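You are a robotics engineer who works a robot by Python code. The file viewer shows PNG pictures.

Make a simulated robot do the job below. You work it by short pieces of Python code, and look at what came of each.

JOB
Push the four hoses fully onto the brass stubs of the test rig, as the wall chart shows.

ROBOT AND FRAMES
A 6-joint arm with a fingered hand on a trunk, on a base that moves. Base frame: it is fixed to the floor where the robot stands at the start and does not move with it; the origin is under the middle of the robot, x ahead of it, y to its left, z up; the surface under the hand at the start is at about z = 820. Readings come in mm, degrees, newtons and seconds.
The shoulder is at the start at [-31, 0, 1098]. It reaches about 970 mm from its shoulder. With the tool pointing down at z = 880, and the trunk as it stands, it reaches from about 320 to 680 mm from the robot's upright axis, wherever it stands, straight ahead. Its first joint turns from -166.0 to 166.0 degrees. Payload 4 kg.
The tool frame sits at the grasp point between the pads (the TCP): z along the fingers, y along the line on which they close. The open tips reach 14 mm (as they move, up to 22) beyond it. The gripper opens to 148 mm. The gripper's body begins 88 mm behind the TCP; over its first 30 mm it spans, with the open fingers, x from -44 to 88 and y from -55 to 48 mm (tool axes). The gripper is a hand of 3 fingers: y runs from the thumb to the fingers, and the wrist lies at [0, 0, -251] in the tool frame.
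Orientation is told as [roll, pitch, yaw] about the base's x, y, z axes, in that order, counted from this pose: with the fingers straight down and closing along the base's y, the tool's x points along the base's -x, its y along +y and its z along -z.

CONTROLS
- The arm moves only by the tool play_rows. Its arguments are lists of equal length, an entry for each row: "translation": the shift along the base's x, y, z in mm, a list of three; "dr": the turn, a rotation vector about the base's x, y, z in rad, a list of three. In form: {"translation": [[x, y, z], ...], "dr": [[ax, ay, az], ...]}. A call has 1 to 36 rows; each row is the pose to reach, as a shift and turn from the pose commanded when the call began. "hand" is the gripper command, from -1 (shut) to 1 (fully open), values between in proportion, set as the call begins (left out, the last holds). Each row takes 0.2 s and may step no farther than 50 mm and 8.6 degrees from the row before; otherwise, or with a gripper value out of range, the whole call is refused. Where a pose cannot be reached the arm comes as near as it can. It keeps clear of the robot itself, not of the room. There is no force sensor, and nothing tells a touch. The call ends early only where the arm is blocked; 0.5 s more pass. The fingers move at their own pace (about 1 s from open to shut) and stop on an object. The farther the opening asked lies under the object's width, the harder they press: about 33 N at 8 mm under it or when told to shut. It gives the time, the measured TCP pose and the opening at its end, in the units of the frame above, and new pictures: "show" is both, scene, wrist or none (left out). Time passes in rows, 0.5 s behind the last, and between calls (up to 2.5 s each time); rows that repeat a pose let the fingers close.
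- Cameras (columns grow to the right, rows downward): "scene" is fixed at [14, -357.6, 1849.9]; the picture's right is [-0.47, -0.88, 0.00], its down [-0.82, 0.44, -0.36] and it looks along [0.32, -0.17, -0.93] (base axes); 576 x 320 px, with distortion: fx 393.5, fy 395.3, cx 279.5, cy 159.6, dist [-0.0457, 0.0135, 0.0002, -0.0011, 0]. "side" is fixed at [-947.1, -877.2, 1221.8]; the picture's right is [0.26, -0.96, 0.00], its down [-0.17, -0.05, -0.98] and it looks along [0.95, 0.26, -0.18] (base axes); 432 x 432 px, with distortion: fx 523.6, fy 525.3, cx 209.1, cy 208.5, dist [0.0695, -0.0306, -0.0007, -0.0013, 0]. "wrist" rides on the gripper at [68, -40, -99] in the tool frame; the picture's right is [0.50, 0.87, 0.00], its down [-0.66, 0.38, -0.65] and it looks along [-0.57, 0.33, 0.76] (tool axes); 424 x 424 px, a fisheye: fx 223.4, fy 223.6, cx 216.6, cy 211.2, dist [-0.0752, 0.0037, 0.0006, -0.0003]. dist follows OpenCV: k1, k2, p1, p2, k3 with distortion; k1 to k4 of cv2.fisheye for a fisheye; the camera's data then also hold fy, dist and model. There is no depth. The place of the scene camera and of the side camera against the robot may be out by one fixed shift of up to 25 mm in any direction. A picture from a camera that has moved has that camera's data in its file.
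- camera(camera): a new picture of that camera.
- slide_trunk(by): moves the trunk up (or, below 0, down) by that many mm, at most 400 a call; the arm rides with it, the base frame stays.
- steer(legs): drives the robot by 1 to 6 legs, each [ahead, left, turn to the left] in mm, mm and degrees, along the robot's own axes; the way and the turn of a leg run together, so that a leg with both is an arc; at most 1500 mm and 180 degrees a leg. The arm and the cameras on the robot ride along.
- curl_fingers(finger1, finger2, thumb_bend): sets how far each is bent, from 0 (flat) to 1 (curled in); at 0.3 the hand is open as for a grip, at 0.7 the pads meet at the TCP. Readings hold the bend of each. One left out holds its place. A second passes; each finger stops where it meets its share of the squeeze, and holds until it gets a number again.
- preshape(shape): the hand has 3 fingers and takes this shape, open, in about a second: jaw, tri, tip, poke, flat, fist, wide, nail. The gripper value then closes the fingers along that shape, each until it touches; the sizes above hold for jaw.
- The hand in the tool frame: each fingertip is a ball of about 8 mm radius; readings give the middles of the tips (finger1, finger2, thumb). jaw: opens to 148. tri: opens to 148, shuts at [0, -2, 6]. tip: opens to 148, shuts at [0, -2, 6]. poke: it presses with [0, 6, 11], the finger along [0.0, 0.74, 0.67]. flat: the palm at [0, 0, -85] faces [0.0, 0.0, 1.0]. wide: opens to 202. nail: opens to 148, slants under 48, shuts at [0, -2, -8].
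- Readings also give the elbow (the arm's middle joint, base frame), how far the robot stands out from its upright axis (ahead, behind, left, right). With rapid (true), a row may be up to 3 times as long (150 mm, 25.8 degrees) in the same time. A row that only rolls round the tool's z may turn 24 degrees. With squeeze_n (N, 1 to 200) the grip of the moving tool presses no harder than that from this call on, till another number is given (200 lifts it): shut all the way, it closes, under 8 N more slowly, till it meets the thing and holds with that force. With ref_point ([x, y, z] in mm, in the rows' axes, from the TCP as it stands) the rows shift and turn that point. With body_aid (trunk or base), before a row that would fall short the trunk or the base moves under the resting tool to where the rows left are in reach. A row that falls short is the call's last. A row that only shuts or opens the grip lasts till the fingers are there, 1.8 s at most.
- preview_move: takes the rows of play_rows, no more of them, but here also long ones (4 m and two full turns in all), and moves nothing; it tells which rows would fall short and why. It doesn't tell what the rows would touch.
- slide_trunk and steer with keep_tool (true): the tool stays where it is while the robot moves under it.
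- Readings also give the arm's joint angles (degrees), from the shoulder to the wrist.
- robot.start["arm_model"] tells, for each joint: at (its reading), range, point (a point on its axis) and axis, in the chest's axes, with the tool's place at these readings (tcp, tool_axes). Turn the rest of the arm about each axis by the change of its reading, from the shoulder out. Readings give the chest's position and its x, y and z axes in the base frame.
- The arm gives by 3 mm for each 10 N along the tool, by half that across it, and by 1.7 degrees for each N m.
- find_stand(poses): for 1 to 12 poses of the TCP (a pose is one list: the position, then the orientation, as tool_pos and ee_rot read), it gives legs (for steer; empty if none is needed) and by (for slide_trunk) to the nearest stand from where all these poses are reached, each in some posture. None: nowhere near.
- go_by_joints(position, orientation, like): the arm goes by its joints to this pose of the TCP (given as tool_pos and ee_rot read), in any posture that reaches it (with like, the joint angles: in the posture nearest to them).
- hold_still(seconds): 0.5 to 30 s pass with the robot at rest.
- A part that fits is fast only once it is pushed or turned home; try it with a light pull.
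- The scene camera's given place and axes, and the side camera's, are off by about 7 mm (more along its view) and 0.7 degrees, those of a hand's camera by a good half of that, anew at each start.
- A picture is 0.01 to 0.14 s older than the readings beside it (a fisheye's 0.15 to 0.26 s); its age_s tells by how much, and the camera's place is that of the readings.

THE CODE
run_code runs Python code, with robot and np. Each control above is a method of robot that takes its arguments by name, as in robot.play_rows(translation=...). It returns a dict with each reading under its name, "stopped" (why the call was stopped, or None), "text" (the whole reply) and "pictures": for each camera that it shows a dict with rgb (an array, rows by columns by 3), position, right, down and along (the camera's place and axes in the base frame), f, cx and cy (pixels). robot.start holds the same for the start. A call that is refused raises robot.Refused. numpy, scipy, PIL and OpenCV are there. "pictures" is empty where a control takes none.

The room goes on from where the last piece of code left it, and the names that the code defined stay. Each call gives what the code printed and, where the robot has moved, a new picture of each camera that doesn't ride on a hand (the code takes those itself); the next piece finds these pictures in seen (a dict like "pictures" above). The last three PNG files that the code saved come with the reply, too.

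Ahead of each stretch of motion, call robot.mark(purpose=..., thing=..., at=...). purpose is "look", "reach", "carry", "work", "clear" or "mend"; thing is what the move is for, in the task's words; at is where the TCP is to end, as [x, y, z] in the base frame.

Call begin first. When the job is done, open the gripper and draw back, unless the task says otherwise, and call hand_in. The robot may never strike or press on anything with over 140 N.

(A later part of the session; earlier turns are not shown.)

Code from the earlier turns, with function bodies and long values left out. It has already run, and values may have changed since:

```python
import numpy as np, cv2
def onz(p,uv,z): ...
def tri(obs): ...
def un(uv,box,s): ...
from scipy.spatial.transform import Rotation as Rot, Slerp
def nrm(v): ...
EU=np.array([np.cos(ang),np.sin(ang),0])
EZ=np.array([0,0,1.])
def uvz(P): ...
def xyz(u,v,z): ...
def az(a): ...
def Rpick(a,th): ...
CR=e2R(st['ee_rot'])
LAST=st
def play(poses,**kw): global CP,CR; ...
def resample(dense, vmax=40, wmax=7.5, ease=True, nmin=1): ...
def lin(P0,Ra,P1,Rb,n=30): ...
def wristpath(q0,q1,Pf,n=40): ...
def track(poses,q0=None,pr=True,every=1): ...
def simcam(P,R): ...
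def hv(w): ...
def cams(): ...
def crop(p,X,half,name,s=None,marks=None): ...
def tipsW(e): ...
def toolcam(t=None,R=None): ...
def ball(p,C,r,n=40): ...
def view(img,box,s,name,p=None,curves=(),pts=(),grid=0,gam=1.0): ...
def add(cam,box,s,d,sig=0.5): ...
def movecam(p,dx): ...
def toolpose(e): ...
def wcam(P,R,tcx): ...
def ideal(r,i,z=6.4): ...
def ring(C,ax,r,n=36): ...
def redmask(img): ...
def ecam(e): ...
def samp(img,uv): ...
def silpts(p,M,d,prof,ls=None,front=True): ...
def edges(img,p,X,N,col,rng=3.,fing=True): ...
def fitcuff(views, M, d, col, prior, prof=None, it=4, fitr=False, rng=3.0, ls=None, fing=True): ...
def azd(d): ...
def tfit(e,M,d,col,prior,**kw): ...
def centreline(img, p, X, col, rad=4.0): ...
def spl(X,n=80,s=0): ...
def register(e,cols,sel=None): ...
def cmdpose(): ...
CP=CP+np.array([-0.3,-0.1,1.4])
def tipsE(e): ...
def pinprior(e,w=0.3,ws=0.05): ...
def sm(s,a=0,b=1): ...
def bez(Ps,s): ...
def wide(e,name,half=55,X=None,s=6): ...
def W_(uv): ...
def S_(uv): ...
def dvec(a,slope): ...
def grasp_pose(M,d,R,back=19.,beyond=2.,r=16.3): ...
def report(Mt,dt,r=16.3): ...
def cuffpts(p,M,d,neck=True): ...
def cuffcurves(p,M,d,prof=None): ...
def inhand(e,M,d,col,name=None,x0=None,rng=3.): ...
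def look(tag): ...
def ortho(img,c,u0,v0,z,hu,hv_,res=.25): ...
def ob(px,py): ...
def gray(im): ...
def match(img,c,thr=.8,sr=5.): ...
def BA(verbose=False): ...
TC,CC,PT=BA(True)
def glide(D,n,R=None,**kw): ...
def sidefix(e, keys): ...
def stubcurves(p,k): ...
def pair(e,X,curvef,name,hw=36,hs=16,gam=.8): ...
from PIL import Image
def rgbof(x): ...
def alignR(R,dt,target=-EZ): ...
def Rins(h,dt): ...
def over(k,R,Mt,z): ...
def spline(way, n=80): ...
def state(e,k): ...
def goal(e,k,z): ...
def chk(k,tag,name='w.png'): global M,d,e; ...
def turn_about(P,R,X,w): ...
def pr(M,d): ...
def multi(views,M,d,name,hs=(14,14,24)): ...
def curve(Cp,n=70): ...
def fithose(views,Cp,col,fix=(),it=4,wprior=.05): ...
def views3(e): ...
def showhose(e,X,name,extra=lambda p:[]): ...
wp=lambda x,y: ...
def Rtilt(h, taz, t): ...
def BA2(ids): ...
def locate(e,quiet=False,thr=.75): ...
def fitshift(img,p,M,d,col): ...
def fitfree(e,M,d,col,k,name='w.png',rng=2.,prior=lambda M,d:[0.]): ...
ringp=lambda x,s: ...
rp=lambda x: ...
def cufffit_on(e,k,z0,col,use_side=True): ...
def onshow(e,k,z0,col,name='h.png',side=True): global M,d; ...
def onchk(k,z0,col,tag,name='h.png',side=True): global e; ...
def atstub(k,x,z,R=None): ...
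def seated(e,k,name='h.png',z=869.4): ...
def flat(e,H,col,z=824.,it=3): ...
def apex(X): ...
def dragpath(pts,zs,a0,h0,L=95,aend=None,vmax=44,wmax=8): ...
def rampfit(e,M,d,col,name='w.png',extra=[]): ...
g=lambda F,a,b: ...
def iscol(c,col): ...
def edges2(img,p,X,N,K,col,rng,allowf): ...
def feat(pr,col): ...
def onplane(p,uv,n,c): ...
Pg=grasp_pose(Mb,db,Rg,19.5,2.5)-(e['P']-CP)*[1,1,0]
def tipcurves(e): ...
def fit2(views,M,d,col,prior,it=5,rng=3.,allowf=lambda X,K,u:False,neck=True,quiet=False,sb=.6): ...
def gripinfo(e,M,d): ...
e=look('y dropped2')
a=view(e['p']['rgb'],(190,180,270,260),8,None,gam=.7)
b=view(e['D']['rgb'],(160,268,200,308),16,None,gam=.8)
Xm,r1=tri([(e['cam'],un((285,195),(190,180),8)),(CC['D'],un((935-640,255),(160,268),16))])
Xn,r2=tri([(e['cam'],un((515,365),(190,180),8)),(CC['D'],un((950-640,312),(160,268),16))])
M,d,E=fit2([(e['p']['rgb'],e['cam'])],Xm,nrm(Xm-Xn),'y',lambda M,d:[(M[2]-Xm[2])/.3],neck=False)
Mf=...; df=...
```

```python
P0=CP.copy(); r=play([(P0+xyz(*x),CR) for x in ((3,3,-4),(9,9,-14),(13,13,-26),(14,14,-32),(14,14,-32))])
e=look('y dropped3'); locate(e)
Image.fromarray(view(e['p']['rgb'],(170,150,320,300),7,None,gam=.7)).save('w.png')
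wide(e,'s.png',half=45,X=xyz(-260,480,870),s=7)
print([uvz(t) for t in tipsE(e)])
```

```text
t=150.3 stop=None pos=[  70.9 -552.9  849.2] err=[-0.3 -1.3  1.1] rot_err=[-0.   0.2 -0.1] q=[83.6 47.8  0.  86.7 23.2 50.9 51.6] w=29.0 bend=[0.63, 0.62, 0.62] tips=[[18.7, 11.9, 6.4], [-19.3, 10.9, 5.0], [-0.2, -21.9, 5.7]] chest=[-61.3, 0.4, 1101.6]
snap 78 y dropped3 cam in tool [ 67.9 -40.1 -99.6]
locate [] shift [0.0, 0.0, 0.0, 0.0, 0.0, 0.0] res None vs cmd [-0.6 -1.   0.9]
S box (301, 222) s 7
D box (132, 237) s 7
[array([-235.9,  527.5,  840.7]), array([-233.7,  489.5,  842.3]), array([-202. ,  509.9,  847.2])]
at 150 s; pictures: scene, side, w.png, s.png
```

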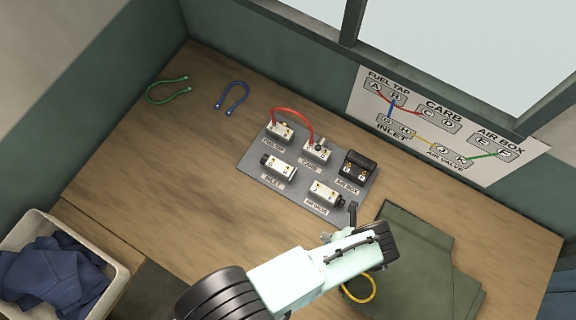

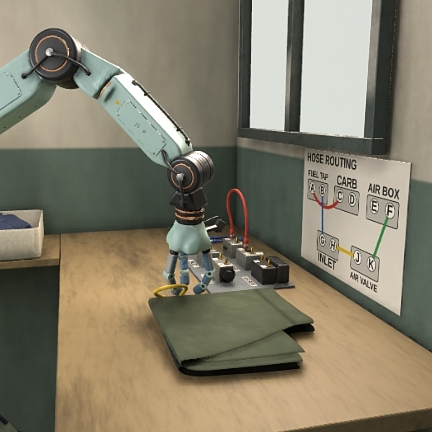

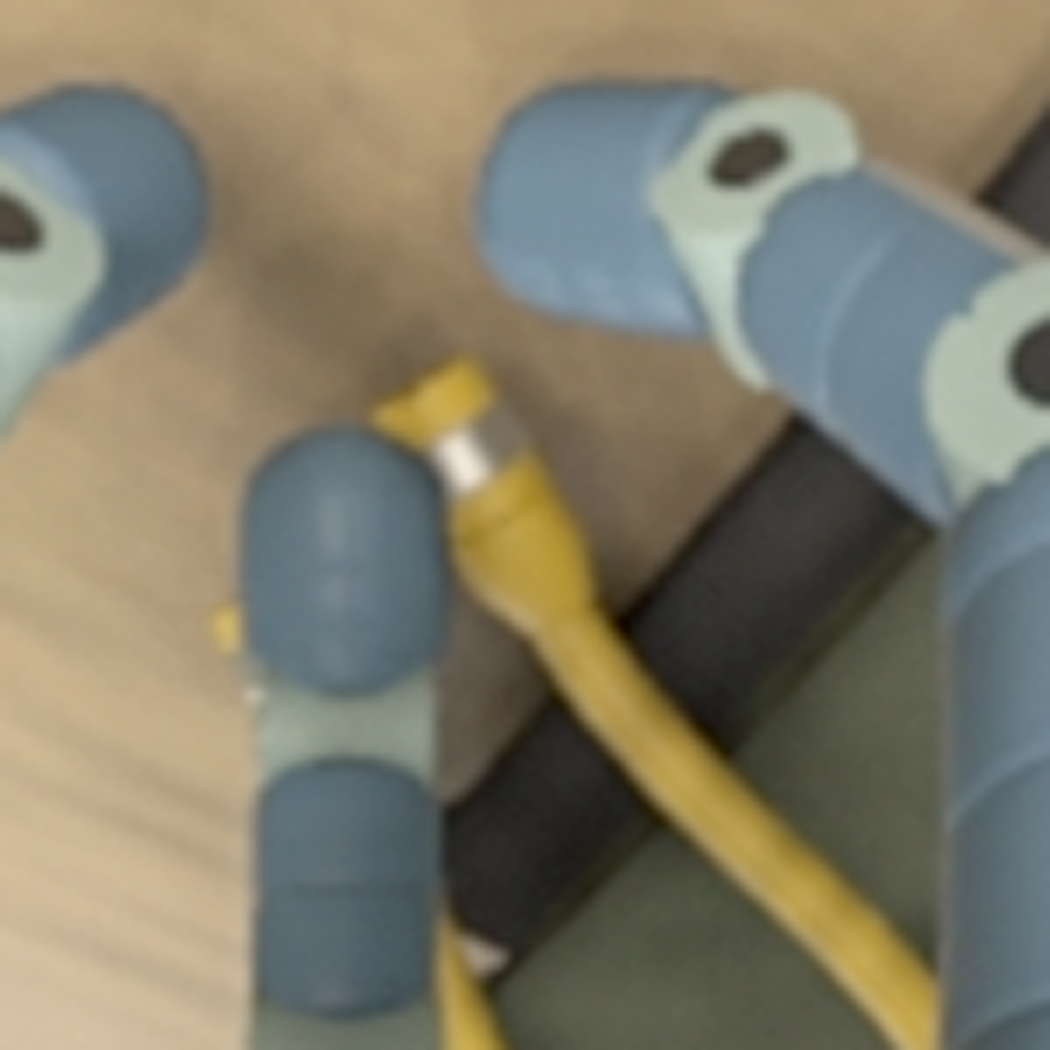

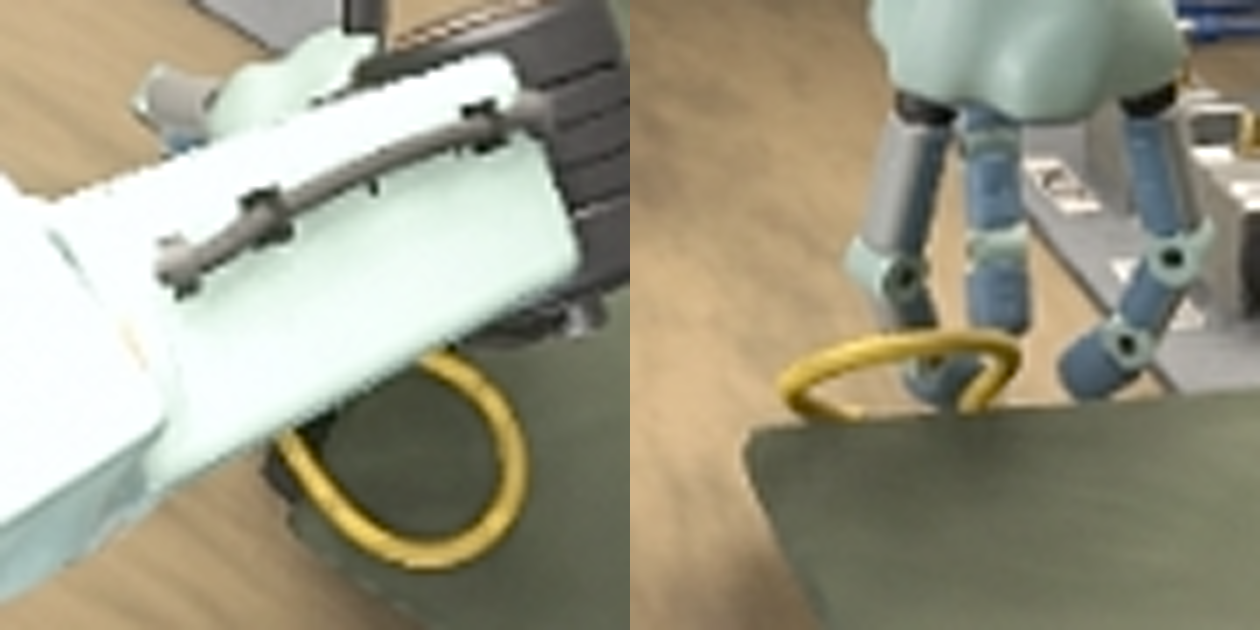

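```python
uvm=un((425,392),(170,150),7)
for z in (824,828,833): print(z,uvz(onz(e['cam'],uvm,z)))
M,d,E=fit2([(e['p']['rgb'],e['cam'])],onz(e['cam'],uvm,824.5),dvec(15,28),'y',lambda M,d:[(M[2]-824.5)/.1,(d[2]+.48)/.1],neck=True); print(uvz(M),azd(d),np.degrees(np.arcsin(-d[2])))
Cp=[M-d*26.5,xyz(-280,483,855),xyz(-310,484,866),xyz(-340,470,873),xyz(-345,440,870),xyz(-320,422,863),xyz(-285,432,852)]
Cp,X=fithose(views3(e),Cp,'y'); print(np.array([uvz(c) for c in Cp]))
showhose(e,X,'s.png',lambda p:cuffcurves(p,M,d))
Image.fromarray(view(e['p']['rgb'],(200,180,270,260),12,None,e['cam'],cuffcurves(e['cam'],M,d),gam=.7)).save('w.png')
```

```text
824 [-238.9  492.8  824. ]
828 [-237.8  495.4  828. ]
833 [-236.4  498.6  833. ]
fit2: [{'sil': 27, 'neck': 0, 'mouth': 15, 'b1': 12, 'b2': 12}] bias [0.] rms 0.80
[-238.4  493.   824.5] 14.353817068051049 27.76685083748394
hose fit [51, 22, 22] rms 0.13 length 197
[[-260.   487.2  840.7]
 [-283.3  486.2  858.2]
 [-318.8  485.3  878.5]
 [-338.6  459.   890.3]
 [-331.8  435.   885.7]
 [-306.1  426.4  869.6]
 [-281.1  436.6  853.5]]
box (328, 252) s 9.68
box (141, 261) s 10.34
box (208, 224) s 4.62
at 150 s; pictures: s.png, w.png
```

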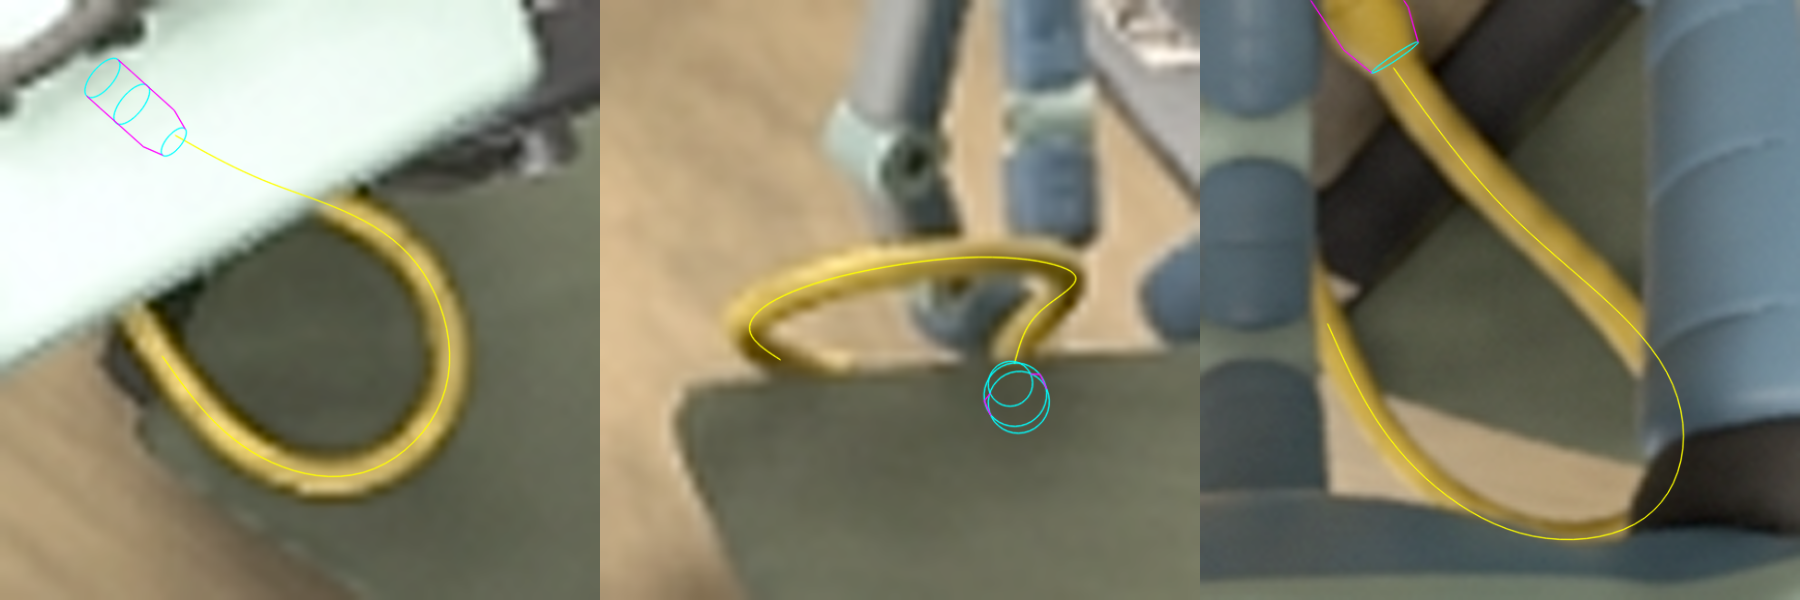

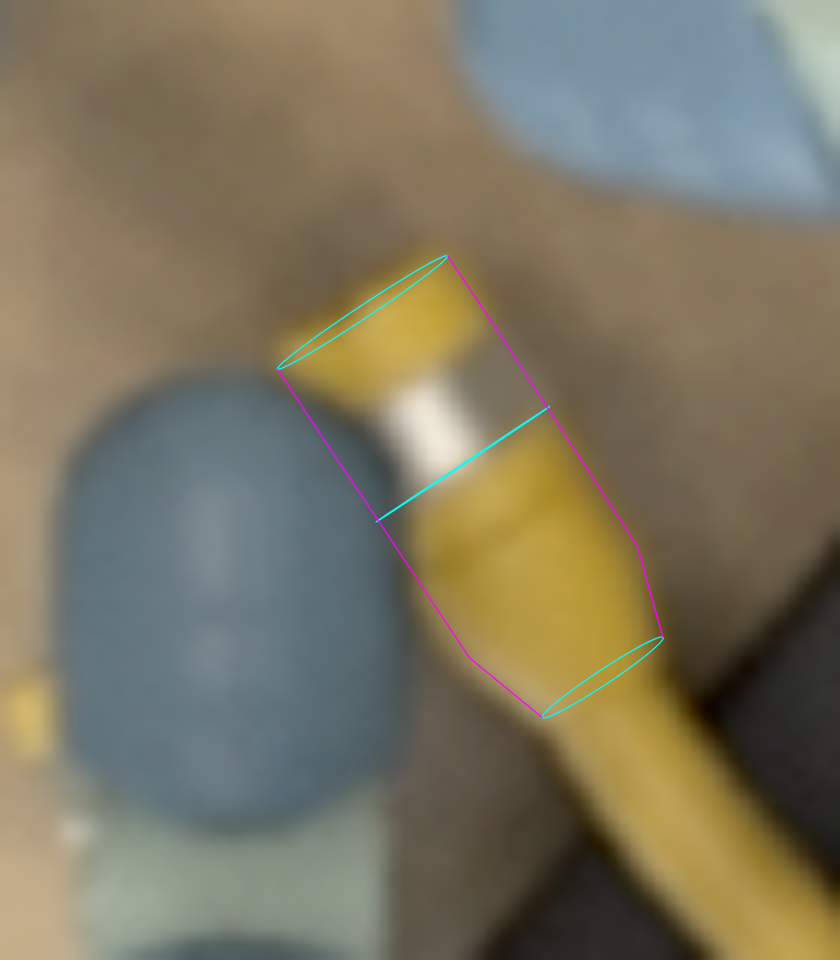

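```python
Mb=M.copy(); db=dvec(17,31)
Rg=Rpick(25,10); Pg=grasp_pose(Mb,db,Rg,19,2.5)+xyz(0,1,0); print(uvz(Pg),uvz(CP))
sl=Slerp([0,1],Rot.from_matrix([CR,Rg])); P0=CP.copy(); Pm=Pg+EZ*20+EU*3
path=[(P0+xyz(-1,-1,8),CR),(P0+xyz(-8,-8,15),sl(.4).as_matrix()),(Pm+xyz(4,3,4),sl(.85).as_matrix()),(Pm,Rg),(Pm,Rg),(Pm,Rg)]
r=play(path,hand=hv(24))
e=look('y pre2'); locate(e)
Mb,db,E=fit2([(e['p']['rgb'],e['cam'])],Mb,db,'y',lambda M,d:[(M[2]-824)/.1,(d[2]+.52)/.05],neck=False); print(uvz(Mb),azd(db),np.degrees(np.arcsin(-db[2])))
Image.fromarray(view(e['p']['rgb'],(170,130,270,230),10,None,e['cam'],cuffcurves(e['cam'],Mb,db),gam=.7)).save('w.png')
```

```text
[-248.6  490.6  839.9] [-223.9  509.1  848.1]
t=151.9 stop=None pos=[  43.8 -547.7  858.6] err=[ 0.7 -0.8 -1.3] rot_err=[0.  0.1 0.1] q=[86.6 46.2  0.  89.  23.6 50.5 52. ] w=25.5 bend=[0.64, 0.63, 0.63] tips=[[16.7, 9.4, 6.4], [-18.0, 10.1, 6.0], [0.2, -19.8, 6.1]] chest=[-61.3, 0.4, 1101.6]
snap 79 y pre2 cam in tool [  68.7  -39.3 -100. ]
locate [] shift [0.0, 0.0, 0.0, 0.0, 0.0, 0.0] res None vs cmd [-0.4 -0.2 -1.3]
fit2: [{'sil': 0, 'neck': 0, 'mouth': 0, 'b1': 0, 'b2': 0}] bias [0.] rms -1.00
[-238.4  493.   824. ] 16.999986661937527 31.332251489634
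at 152 s; pictures: scene, side, w.png
```

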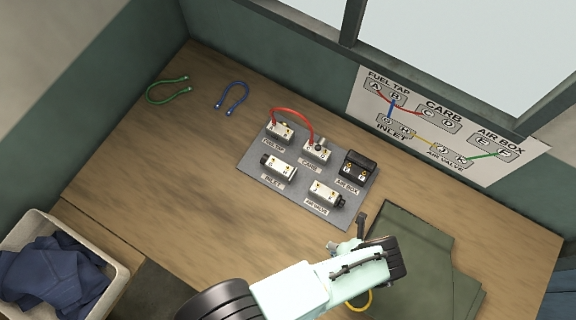

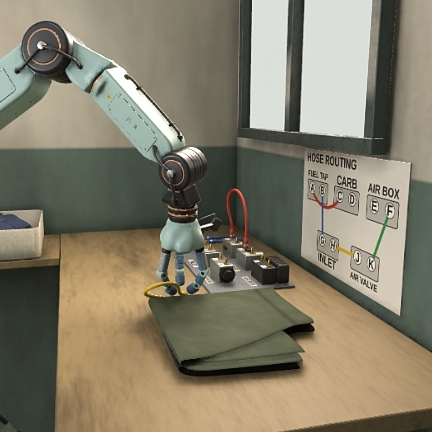

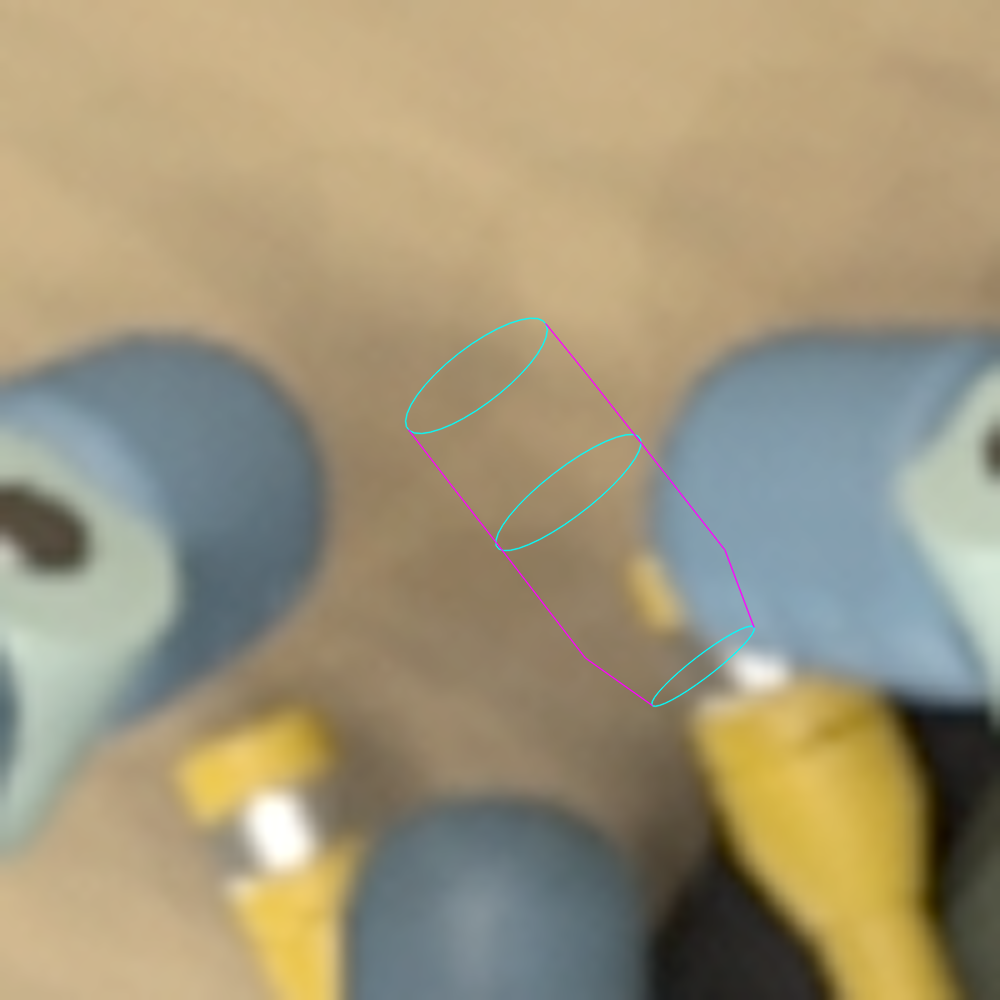

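```python
Image.fromarray(view(e['p']['rgb'],(160,140,340,340),5,None,gam=.7)).save('w.png')
wide(e,'s.png',half=35,X=xyz(-270,470,860),s=9)
print([uvz(t) for t in tipsE(e)])
uvm=un((700,560),(170,130),10)
for z in (824,833,840,846,852): print(z,uvz(onz(e['cam'],uvm,z)))
```

```text
S box (312, 238) s 9
D box (138, 254) s 9
[array([-255.8,  507.3,  850.7]), array([-252.9,  472.7,  850.9]), array([-225.5,  493.9,  856. ])]
824 [-259.2  487.5  824. ]
833 [-257.3  492.2  833. ]
840 [-255.8  495.8  840. ]
846 [-254.6  499.   846. ]
852 [-253.3  502.1  852. ]
at 152 s; pictures: w.png, s.png
```

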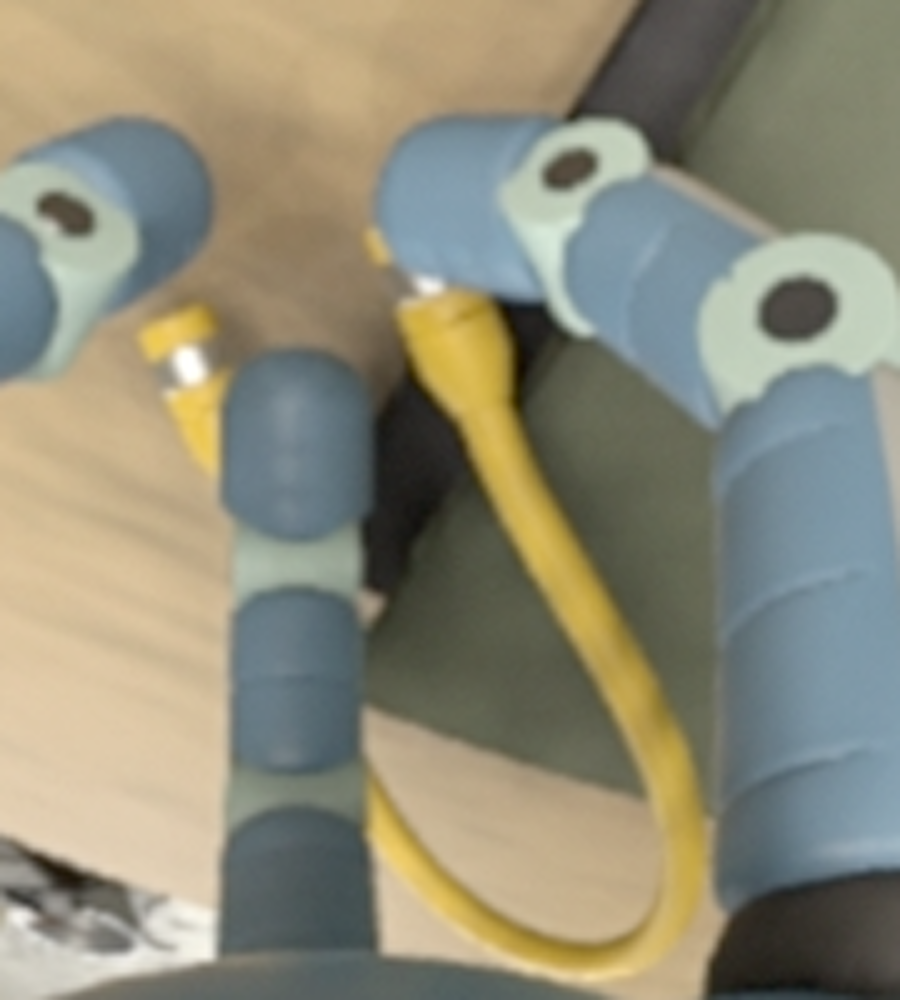

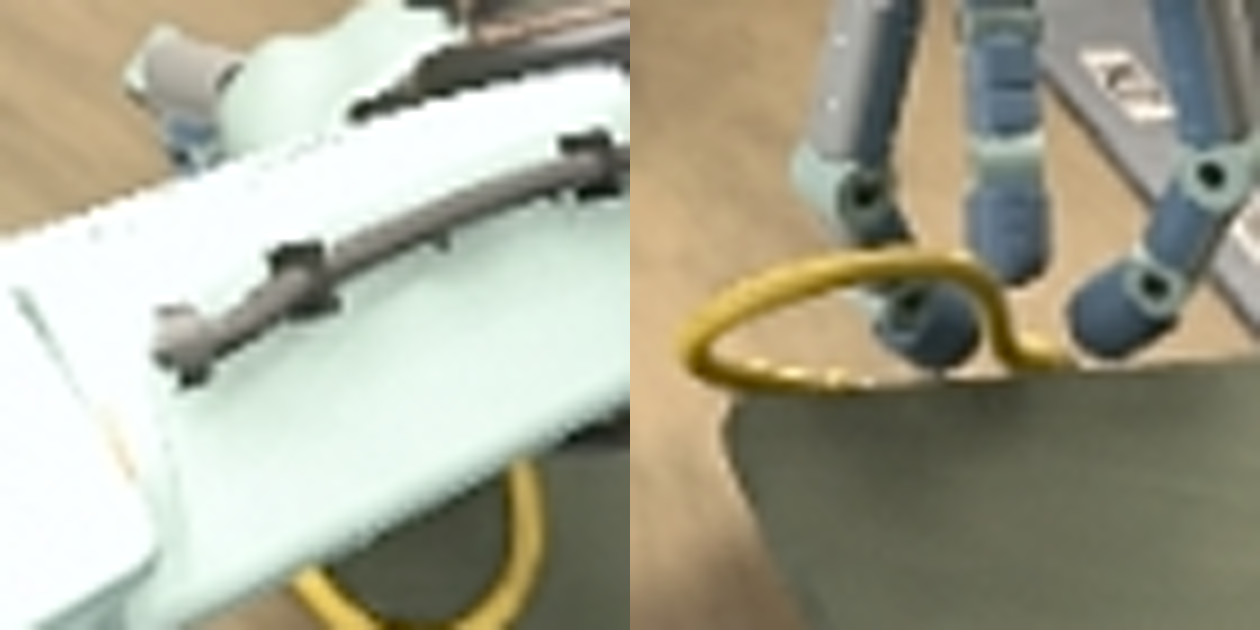

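```python
w5=lambda x,y:un((x,y),(160,140),5); s9=lambda x,y:un((x,y),(312,238),9); d9=lambda x,y:un((x-630,y),(138,254),9)
X1,r_=tri([(e['cam'],w5(480,410)),(CC['D'],d9(1015,352))]); print('neck',uvz(X1),r_)
X2,r_=tri([(e['cam'],w5(670,760)),(CC['D'],d9(940,265))]); print(uvz(X2),r_)
X3,r_=tri([(CC['S'],s9(310,580)),(CC['D'],d9(705,368))]); print(uvz(X3),r_)
Cp=[X1,(X1+X2)/2,X2,xyz(-345,440,885),xyz(-332,412,872),X3,xyz(-275,425,848),xyz(-255,448,836)]
Cp,X=fithose(views3(e),Cp,'y',it=6); print(np.array([uvz(c) for c in Cp]))
M,d,E=fit2([(e['p']['rgb'],e['cam'])],onz(e['cam'],uvm,X[0,2]-11),nrm(onz(e['cam'],uvm,X[0,2]-11)-X[0]),'y',lambda M,d:list((M-26.5*d-X[0])/1.5),neck=True); print(uvz(M),azd(d),np.degrees(np.arcsin(-d[2])))
Mf,df,E=fit2([(e['p']['rgb'],e['cam'])],onz(e['cam'],w5(176,322),824.5),dvec(-5,25),'y',lambda M,d:[(M[2]-824.5)/.1,(d[2]+.45)/.1],neck=False); print(uvz(Mf),azd(df),np.degrees(np.arcsin(-df[2])))
showhose(e,X,'s.png',lambda p:cuffcurves(p,M,d)+cuffcurves(p,Mf,df))
Image.fromarray(view(e['p']['rgb'],(180,170,280,250),10,None,e['cam'],cuffcurves(e['cam'],M,d)+cuffcurves(e['cam'],Mf,df),gam=.7)).save('w.png')
```

```text
neck [-275.   483.6  852.3] [array([-0.3,  0.3]), array([0.1, 0. ])]
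[-316.7  462.   885. ] [array([-5.2,  5.2]), array([2.2, 1.4])]
[-297.9  410.3  863.5] [array([-0. ,  0.1]), array([ 0.1, -0. ])]
hose fit [27, 24, 27] rms 0.16 length 221
[[-270.8  484.9  850.4]
 [-303.2  471.3  871.7]
 [-327.3  459.3  890.2]
 [-338.2  427.1  895.8]
 [-320.7  405.7  879.1]
 [-296.9  410.8  864.5]
 [-274.8  427.7  852.2]
 [-263.9  438.9  845.2]]
fit2: [{'sil': 22, 'neck': 5, 'mouth': 0, 'b1': 0, 'b2': 9}] bias [1.7] rms 0.39
[-257.3  496.4  837.1] -3.41934053016274 34.41490496889798
fit2: [{'sil': 20, 'neck': 0, 'mouth': 15, 'b1': 15, 'b2': 10}] bias [-0.1] rms 0.37
[-234.8  456.2  824.5] -5.519275448651306 22.16896144288654
box (320, 252) s 8.82
box (130, 257) s 9.38
box (183, 202) s 4.17
at 152 s; pictures: s.png, w.png
```

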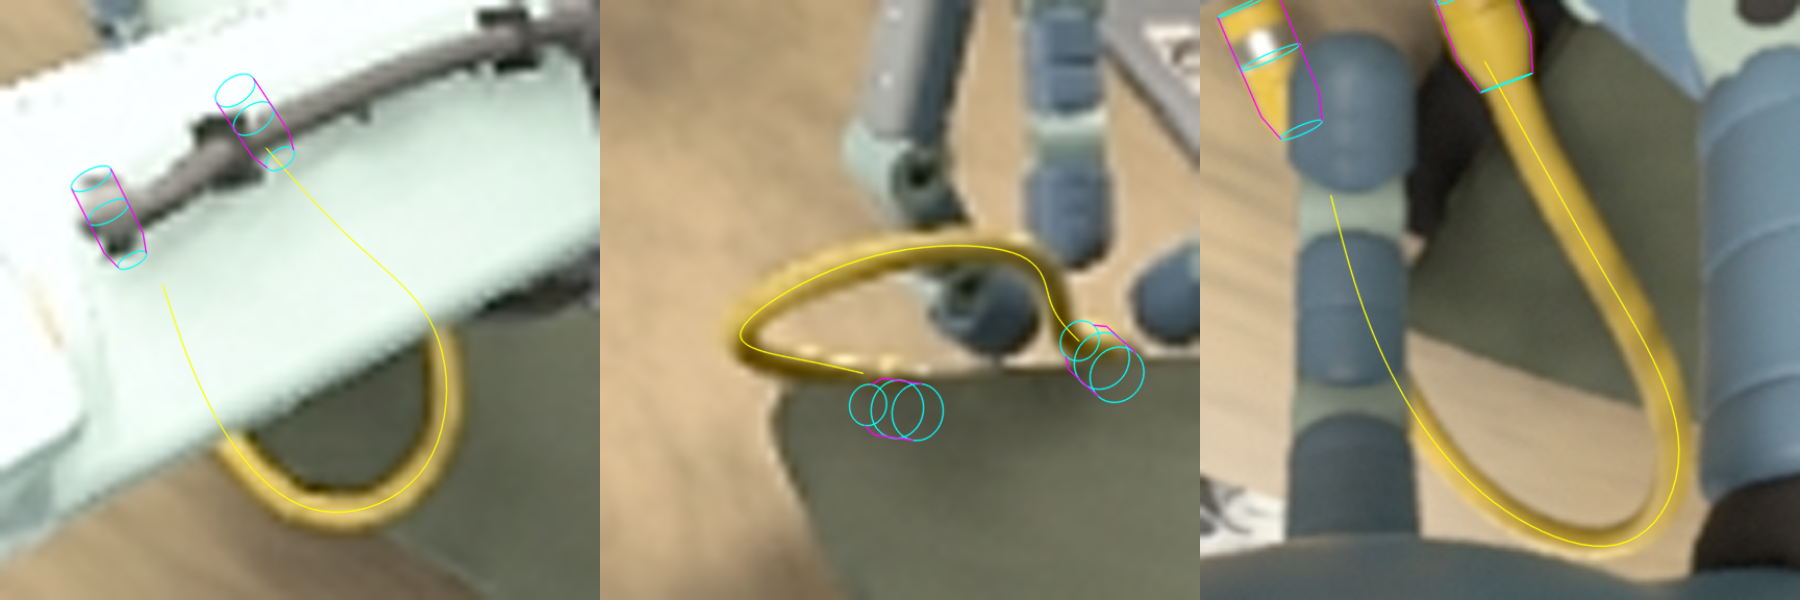

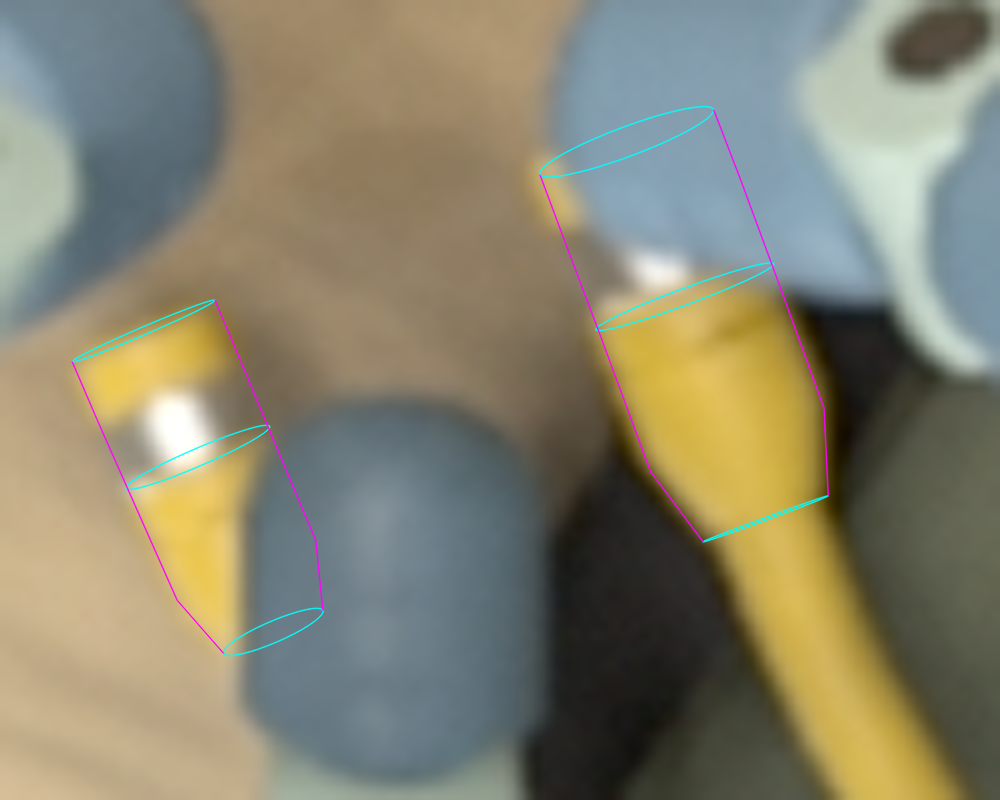

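```python
i=np.argmin(X@az(-3)); Ap=X[i]; print(uvz(Ap),azd(X[i+2]-X[i-2]))
Rb=Rpick(-2,0); Pb=Ap-Rb@np.array([0,-3,4.5])
sl=Slerp([0,1],Rot.from_matrix([CR,Rb]))
way=[(CP,CR),(CP+xyz(4,0,30),CR),(CP+xyz(-25,-20,68),sl(.45).as_matrix()),(Pb+xyz(8,5,32),sl(.95).as_matrix()),(Pb+[0,0,14],Rb),(Pb,Rb)]
path=resample(spline(way),vmax=28,wmax=8)+[(Pb,Rb)]; print(len(path))
robot.mark(purpose='mend',thing='yellow hose, skewed on the cloth',at=[float(x) for x in Pb])
r=play(path,hand=hv(32))
e=look('y bend2'); locate(e)
Image.fromarray(view(e['p']['rgb'],(110,90,330,300),5,None,e['cam'],[X],gam=.7)).save('w.png')
wide(e,'s.png',half=35,X=xyz(-310,450,880),s=9)
```

```text
[-333.2  414.7  890.1] 85.35465019719854
11
t=154.6 stop=None pos=[ -73.5 -527.4  893.6] err=[ 0.6 -0.3 -1. ] rot_err=[ 0.1 -0.  -0. ] q=[95.3 39.2  0.  97.6 12.7 44.7 77.5] w=32.5 bend=[0.61, 0.62, 0.61] tips=[[20.8, 12.1, 7.0], [-20.3, 12.4, 6.5], [-0.4, -23.8, 6.2]] chest=[-61.3, 0.4, 1101.6]
snap 80 y bend2 cam in tool [  69.7  -40.2 -100.7]
locate [] shift [0.0, 0.0, 0.0, 0.0, 0.0, 0.0] res None vs cmd [ 0.2  0.1 -0.5]
S box (325, 250) s 9
D box (132, 251) s 9
at 155 s; pictures: scene, side, w.png, s.png
```

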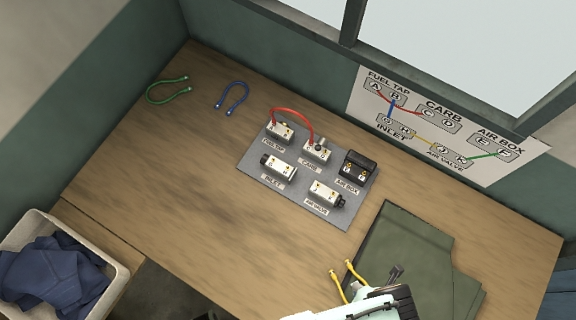

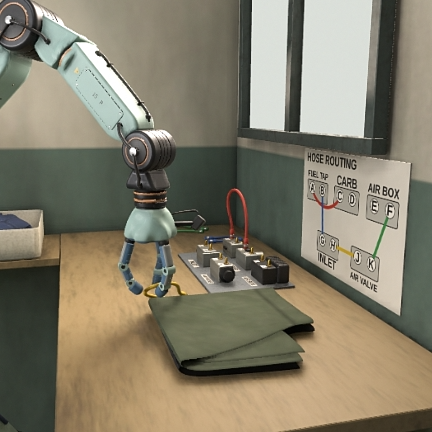

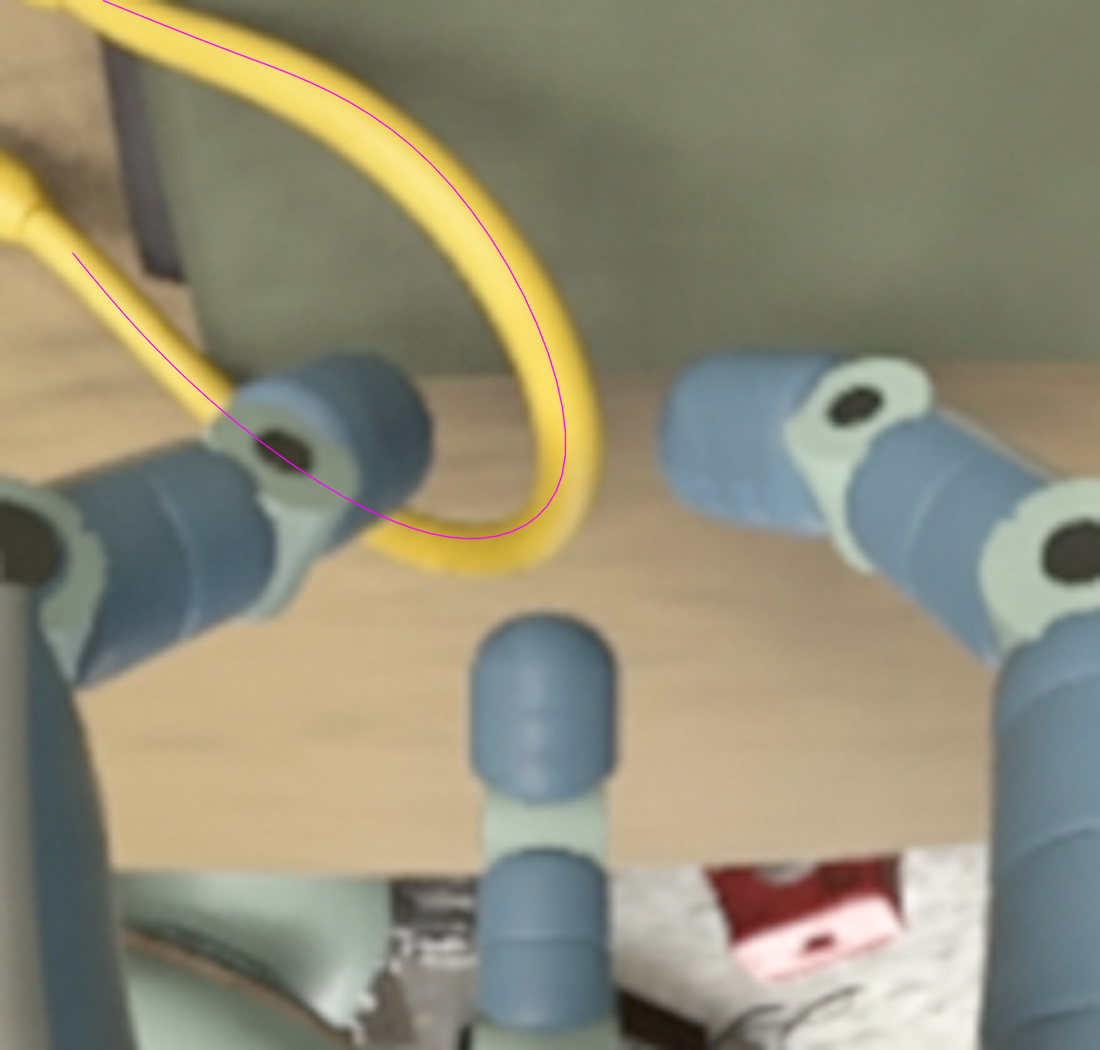

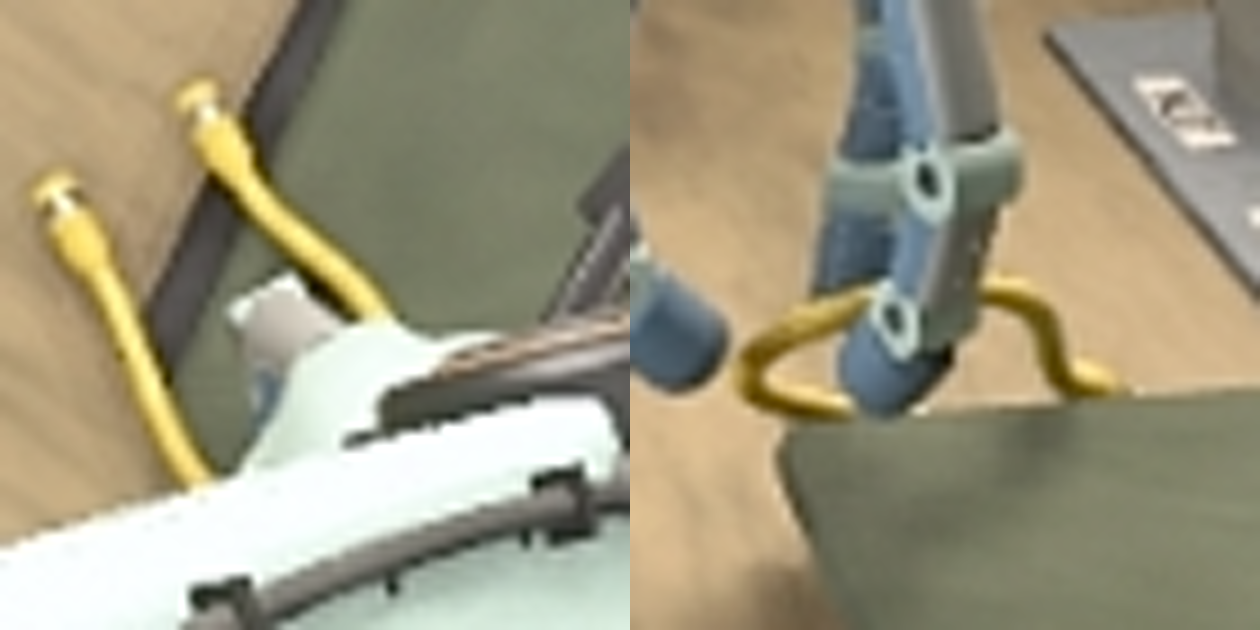

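```python
P1=CP-[0,0,4]
r=play([(P1,CR)]*3,hand=hv(9),squeeze_n=8)
piv=xyz(-235,456,0); P0,R0=CP.copy(),CR.copy(); path=[]
for s in (.08,.27,.5,.73,.92,1,1):
    P,R=turn_about(P0,R0,piv,EZ*np.radians(33*s)); path.append((P+xyz(0,4,2)*s,R))
print(uvz(path[-1][0]))
r=play(path)
e=look('y squared'); locate(e)
Image.fromarray(e['p']['rgb']).resize((1060,1060),Image.LANCZOS).save('w.png')
wide(e,'s.png',half=40,X=xyz(-280,475,850),s=8)
```

```text
t=155.7 stop=None pos=[ -73.4 -528.6  891.5] err=[ 0.7 -1.5  0.9] rot_err=[ 0.1 -0.  -0. ] q=[95.3 39.6  0.  97.7 12.8 44.4 77.4] w=12.8 bend=[0.69, 0.68, 0.66] tips=[[8.8, 5.8, 4.4], [-11.7, 5.8, 5.2], [0.1, -12.1, 5.1]] chest=[-61.3, 0.4, 1101.6]
[-342.9  478.9  892.6]
t=157.7 stop=None pos=[ -44.  -587.6  893.3] err=[ 2.2 -0.5  0.7] rot_err=[ 0.1  0.1 88. ] q=[92.  46.1  0.  83.2 11.2 51.5 49.9] w=11.3 bend=[0.72, 0.69, 0.67] tips=[[5.1, 2.6, 1.6], [-10.3, 5.6, 4.4], [0.2, -11.1, 4.4]] chest=[-60.7, 0.3, 1102.9]
snap 81 y squared cam in tool [ 40.9  66.  -98.9]
locate [] shift [0.0, 0.0, 0.0, 0.0, 0.0, 0.0] res None vs cmd [ 1.  -0.2  0.5]
S box (311, 234) s 8
D box (137, 255) s 8
at 158 s; pictures: scene, side, w.png, s.png
```

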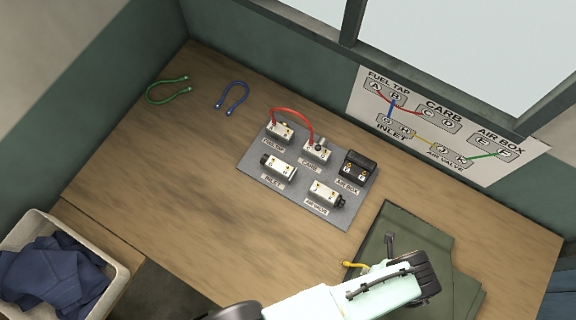

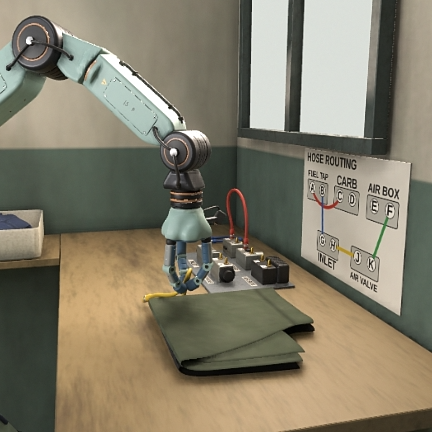

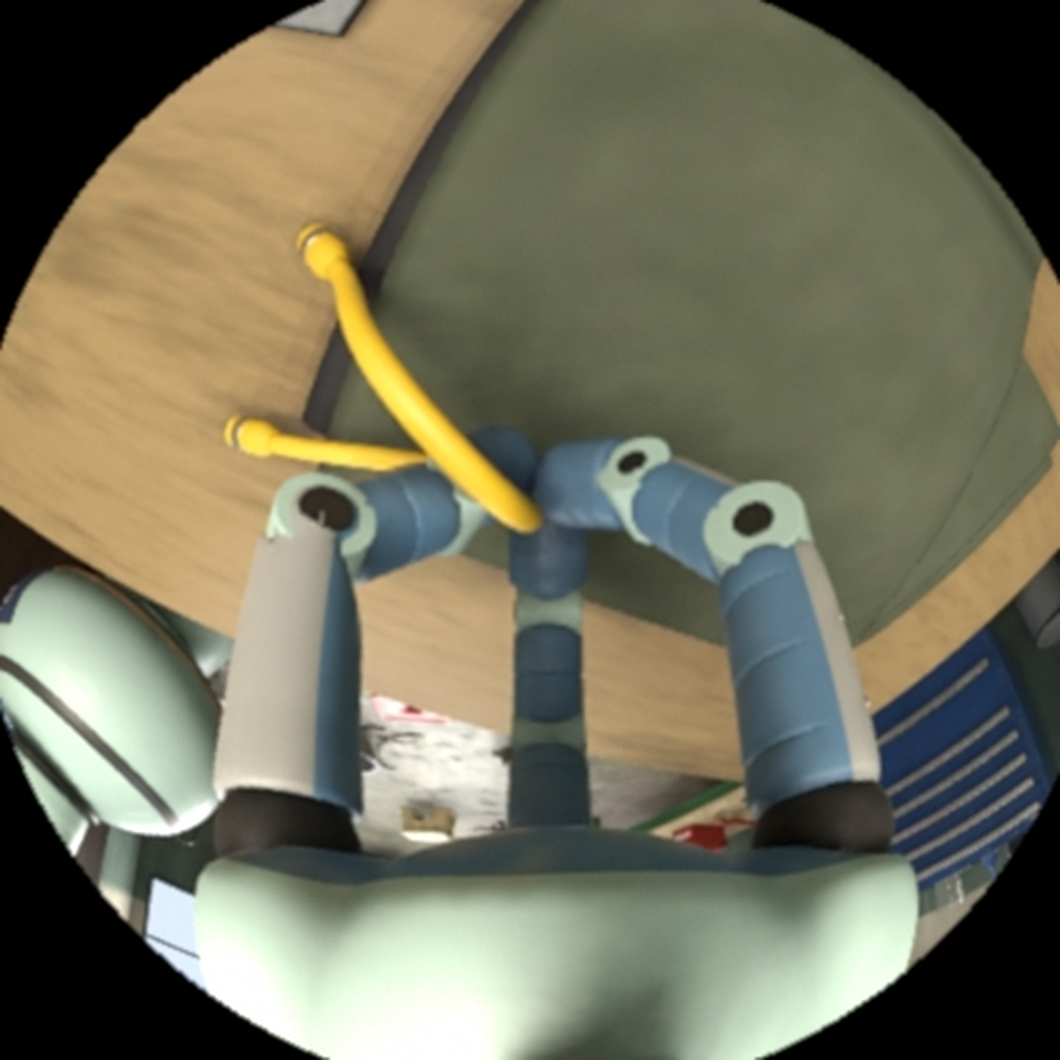

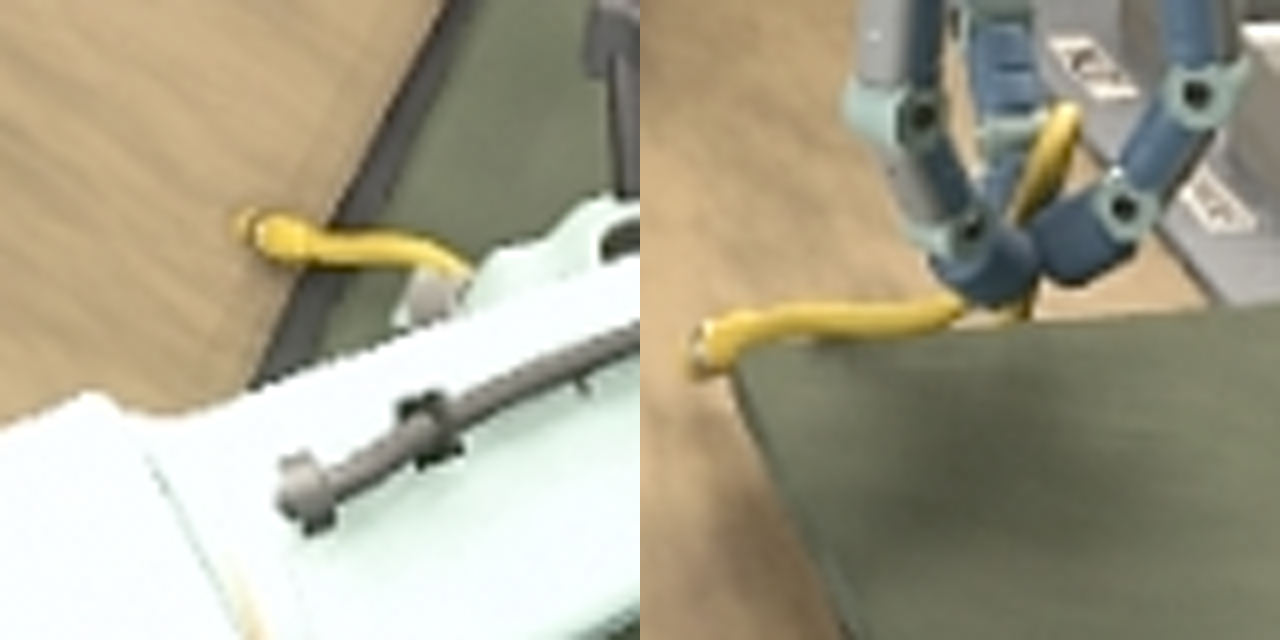

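```python
print(LAST['ee_rot'], LAST['text'][:600])
r=play([(CP-[0,0,1],CR),(CP-[0,0,2],CR),(CP-[0,0,2],CR),(CP-[0,0,2],CR)],hand=hv(44))
e=look('y squared2'); locate(e)
Image.fromarray(e['p']['rgb']).resize((1060,1060),Image.LANCZOS).save('w.png')
wide(e,'s.png',half=40,X=xyz(-280,475,850),s=8)
```

```text
[0.1, -0.1, 121.0] time: 157.7
tool_pos: [-44.0, -587.6, 893.3]
ee_rot: [0.1, -0.1, 121.0]
gripper_width: 11.3
shape: tri
bend: [0.72, 0.69, 0.67]
fingertips: [[5.1, 2.6, 1.6], [-10.3, 5.6, 4.4], [0.2, -11.1, 4.4]]
joint angles: [92.0, 46.1, 0.0, 83.2, 11.2, 51.5, 49.9]
elbow: [-5.9, -295.9, 1329.0]
joints allow a turn about the tool's z of: [120.0, -220.0]
trunk travel left (down, up): [-250.0, 67.0]
robot x, y, heading: [-0.4, 1.0, 0.2]
stands out: [260.0, 293.0, 356.0, 649.0]
chest position: [-60.7, 0.3, 1102.9]
chest axes: [[0.988, 0.0, -0.1542], [0.0, 1.0, 0.0002], [0.1542, -0.0002, 0.988]]
t=159.0 stop=None pos=[ -45.4 -587.4  890.5] err=[ 0.8 -0.3 -0.1] rot_err=[-0.1  0.1 87.9] q=[92.  46.2  0.  83.4 11.4 51.1 49.9] w=45.0 bend=[0.58, 0.58, 0.58] tips=[[25.9, 14.5, 6.1], [-26.9, 15.0, 5.2], [0.7, -30.1, 6.3]] chest=[-60.8, 0.4, 1102.9]
snap 82 y squared2 cam in tool [  42.2   67.  -100.5]
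locate [] shift [0.0, 0.0, 0.0, 0.0, 0.0, 0.0] res None vs cmd [ 0.7 -0.5  0.6]
S box (311, 234) s 8
D box (137, 255) s 8
at 160 s; pictures: scene, side, w.png, s.png
```

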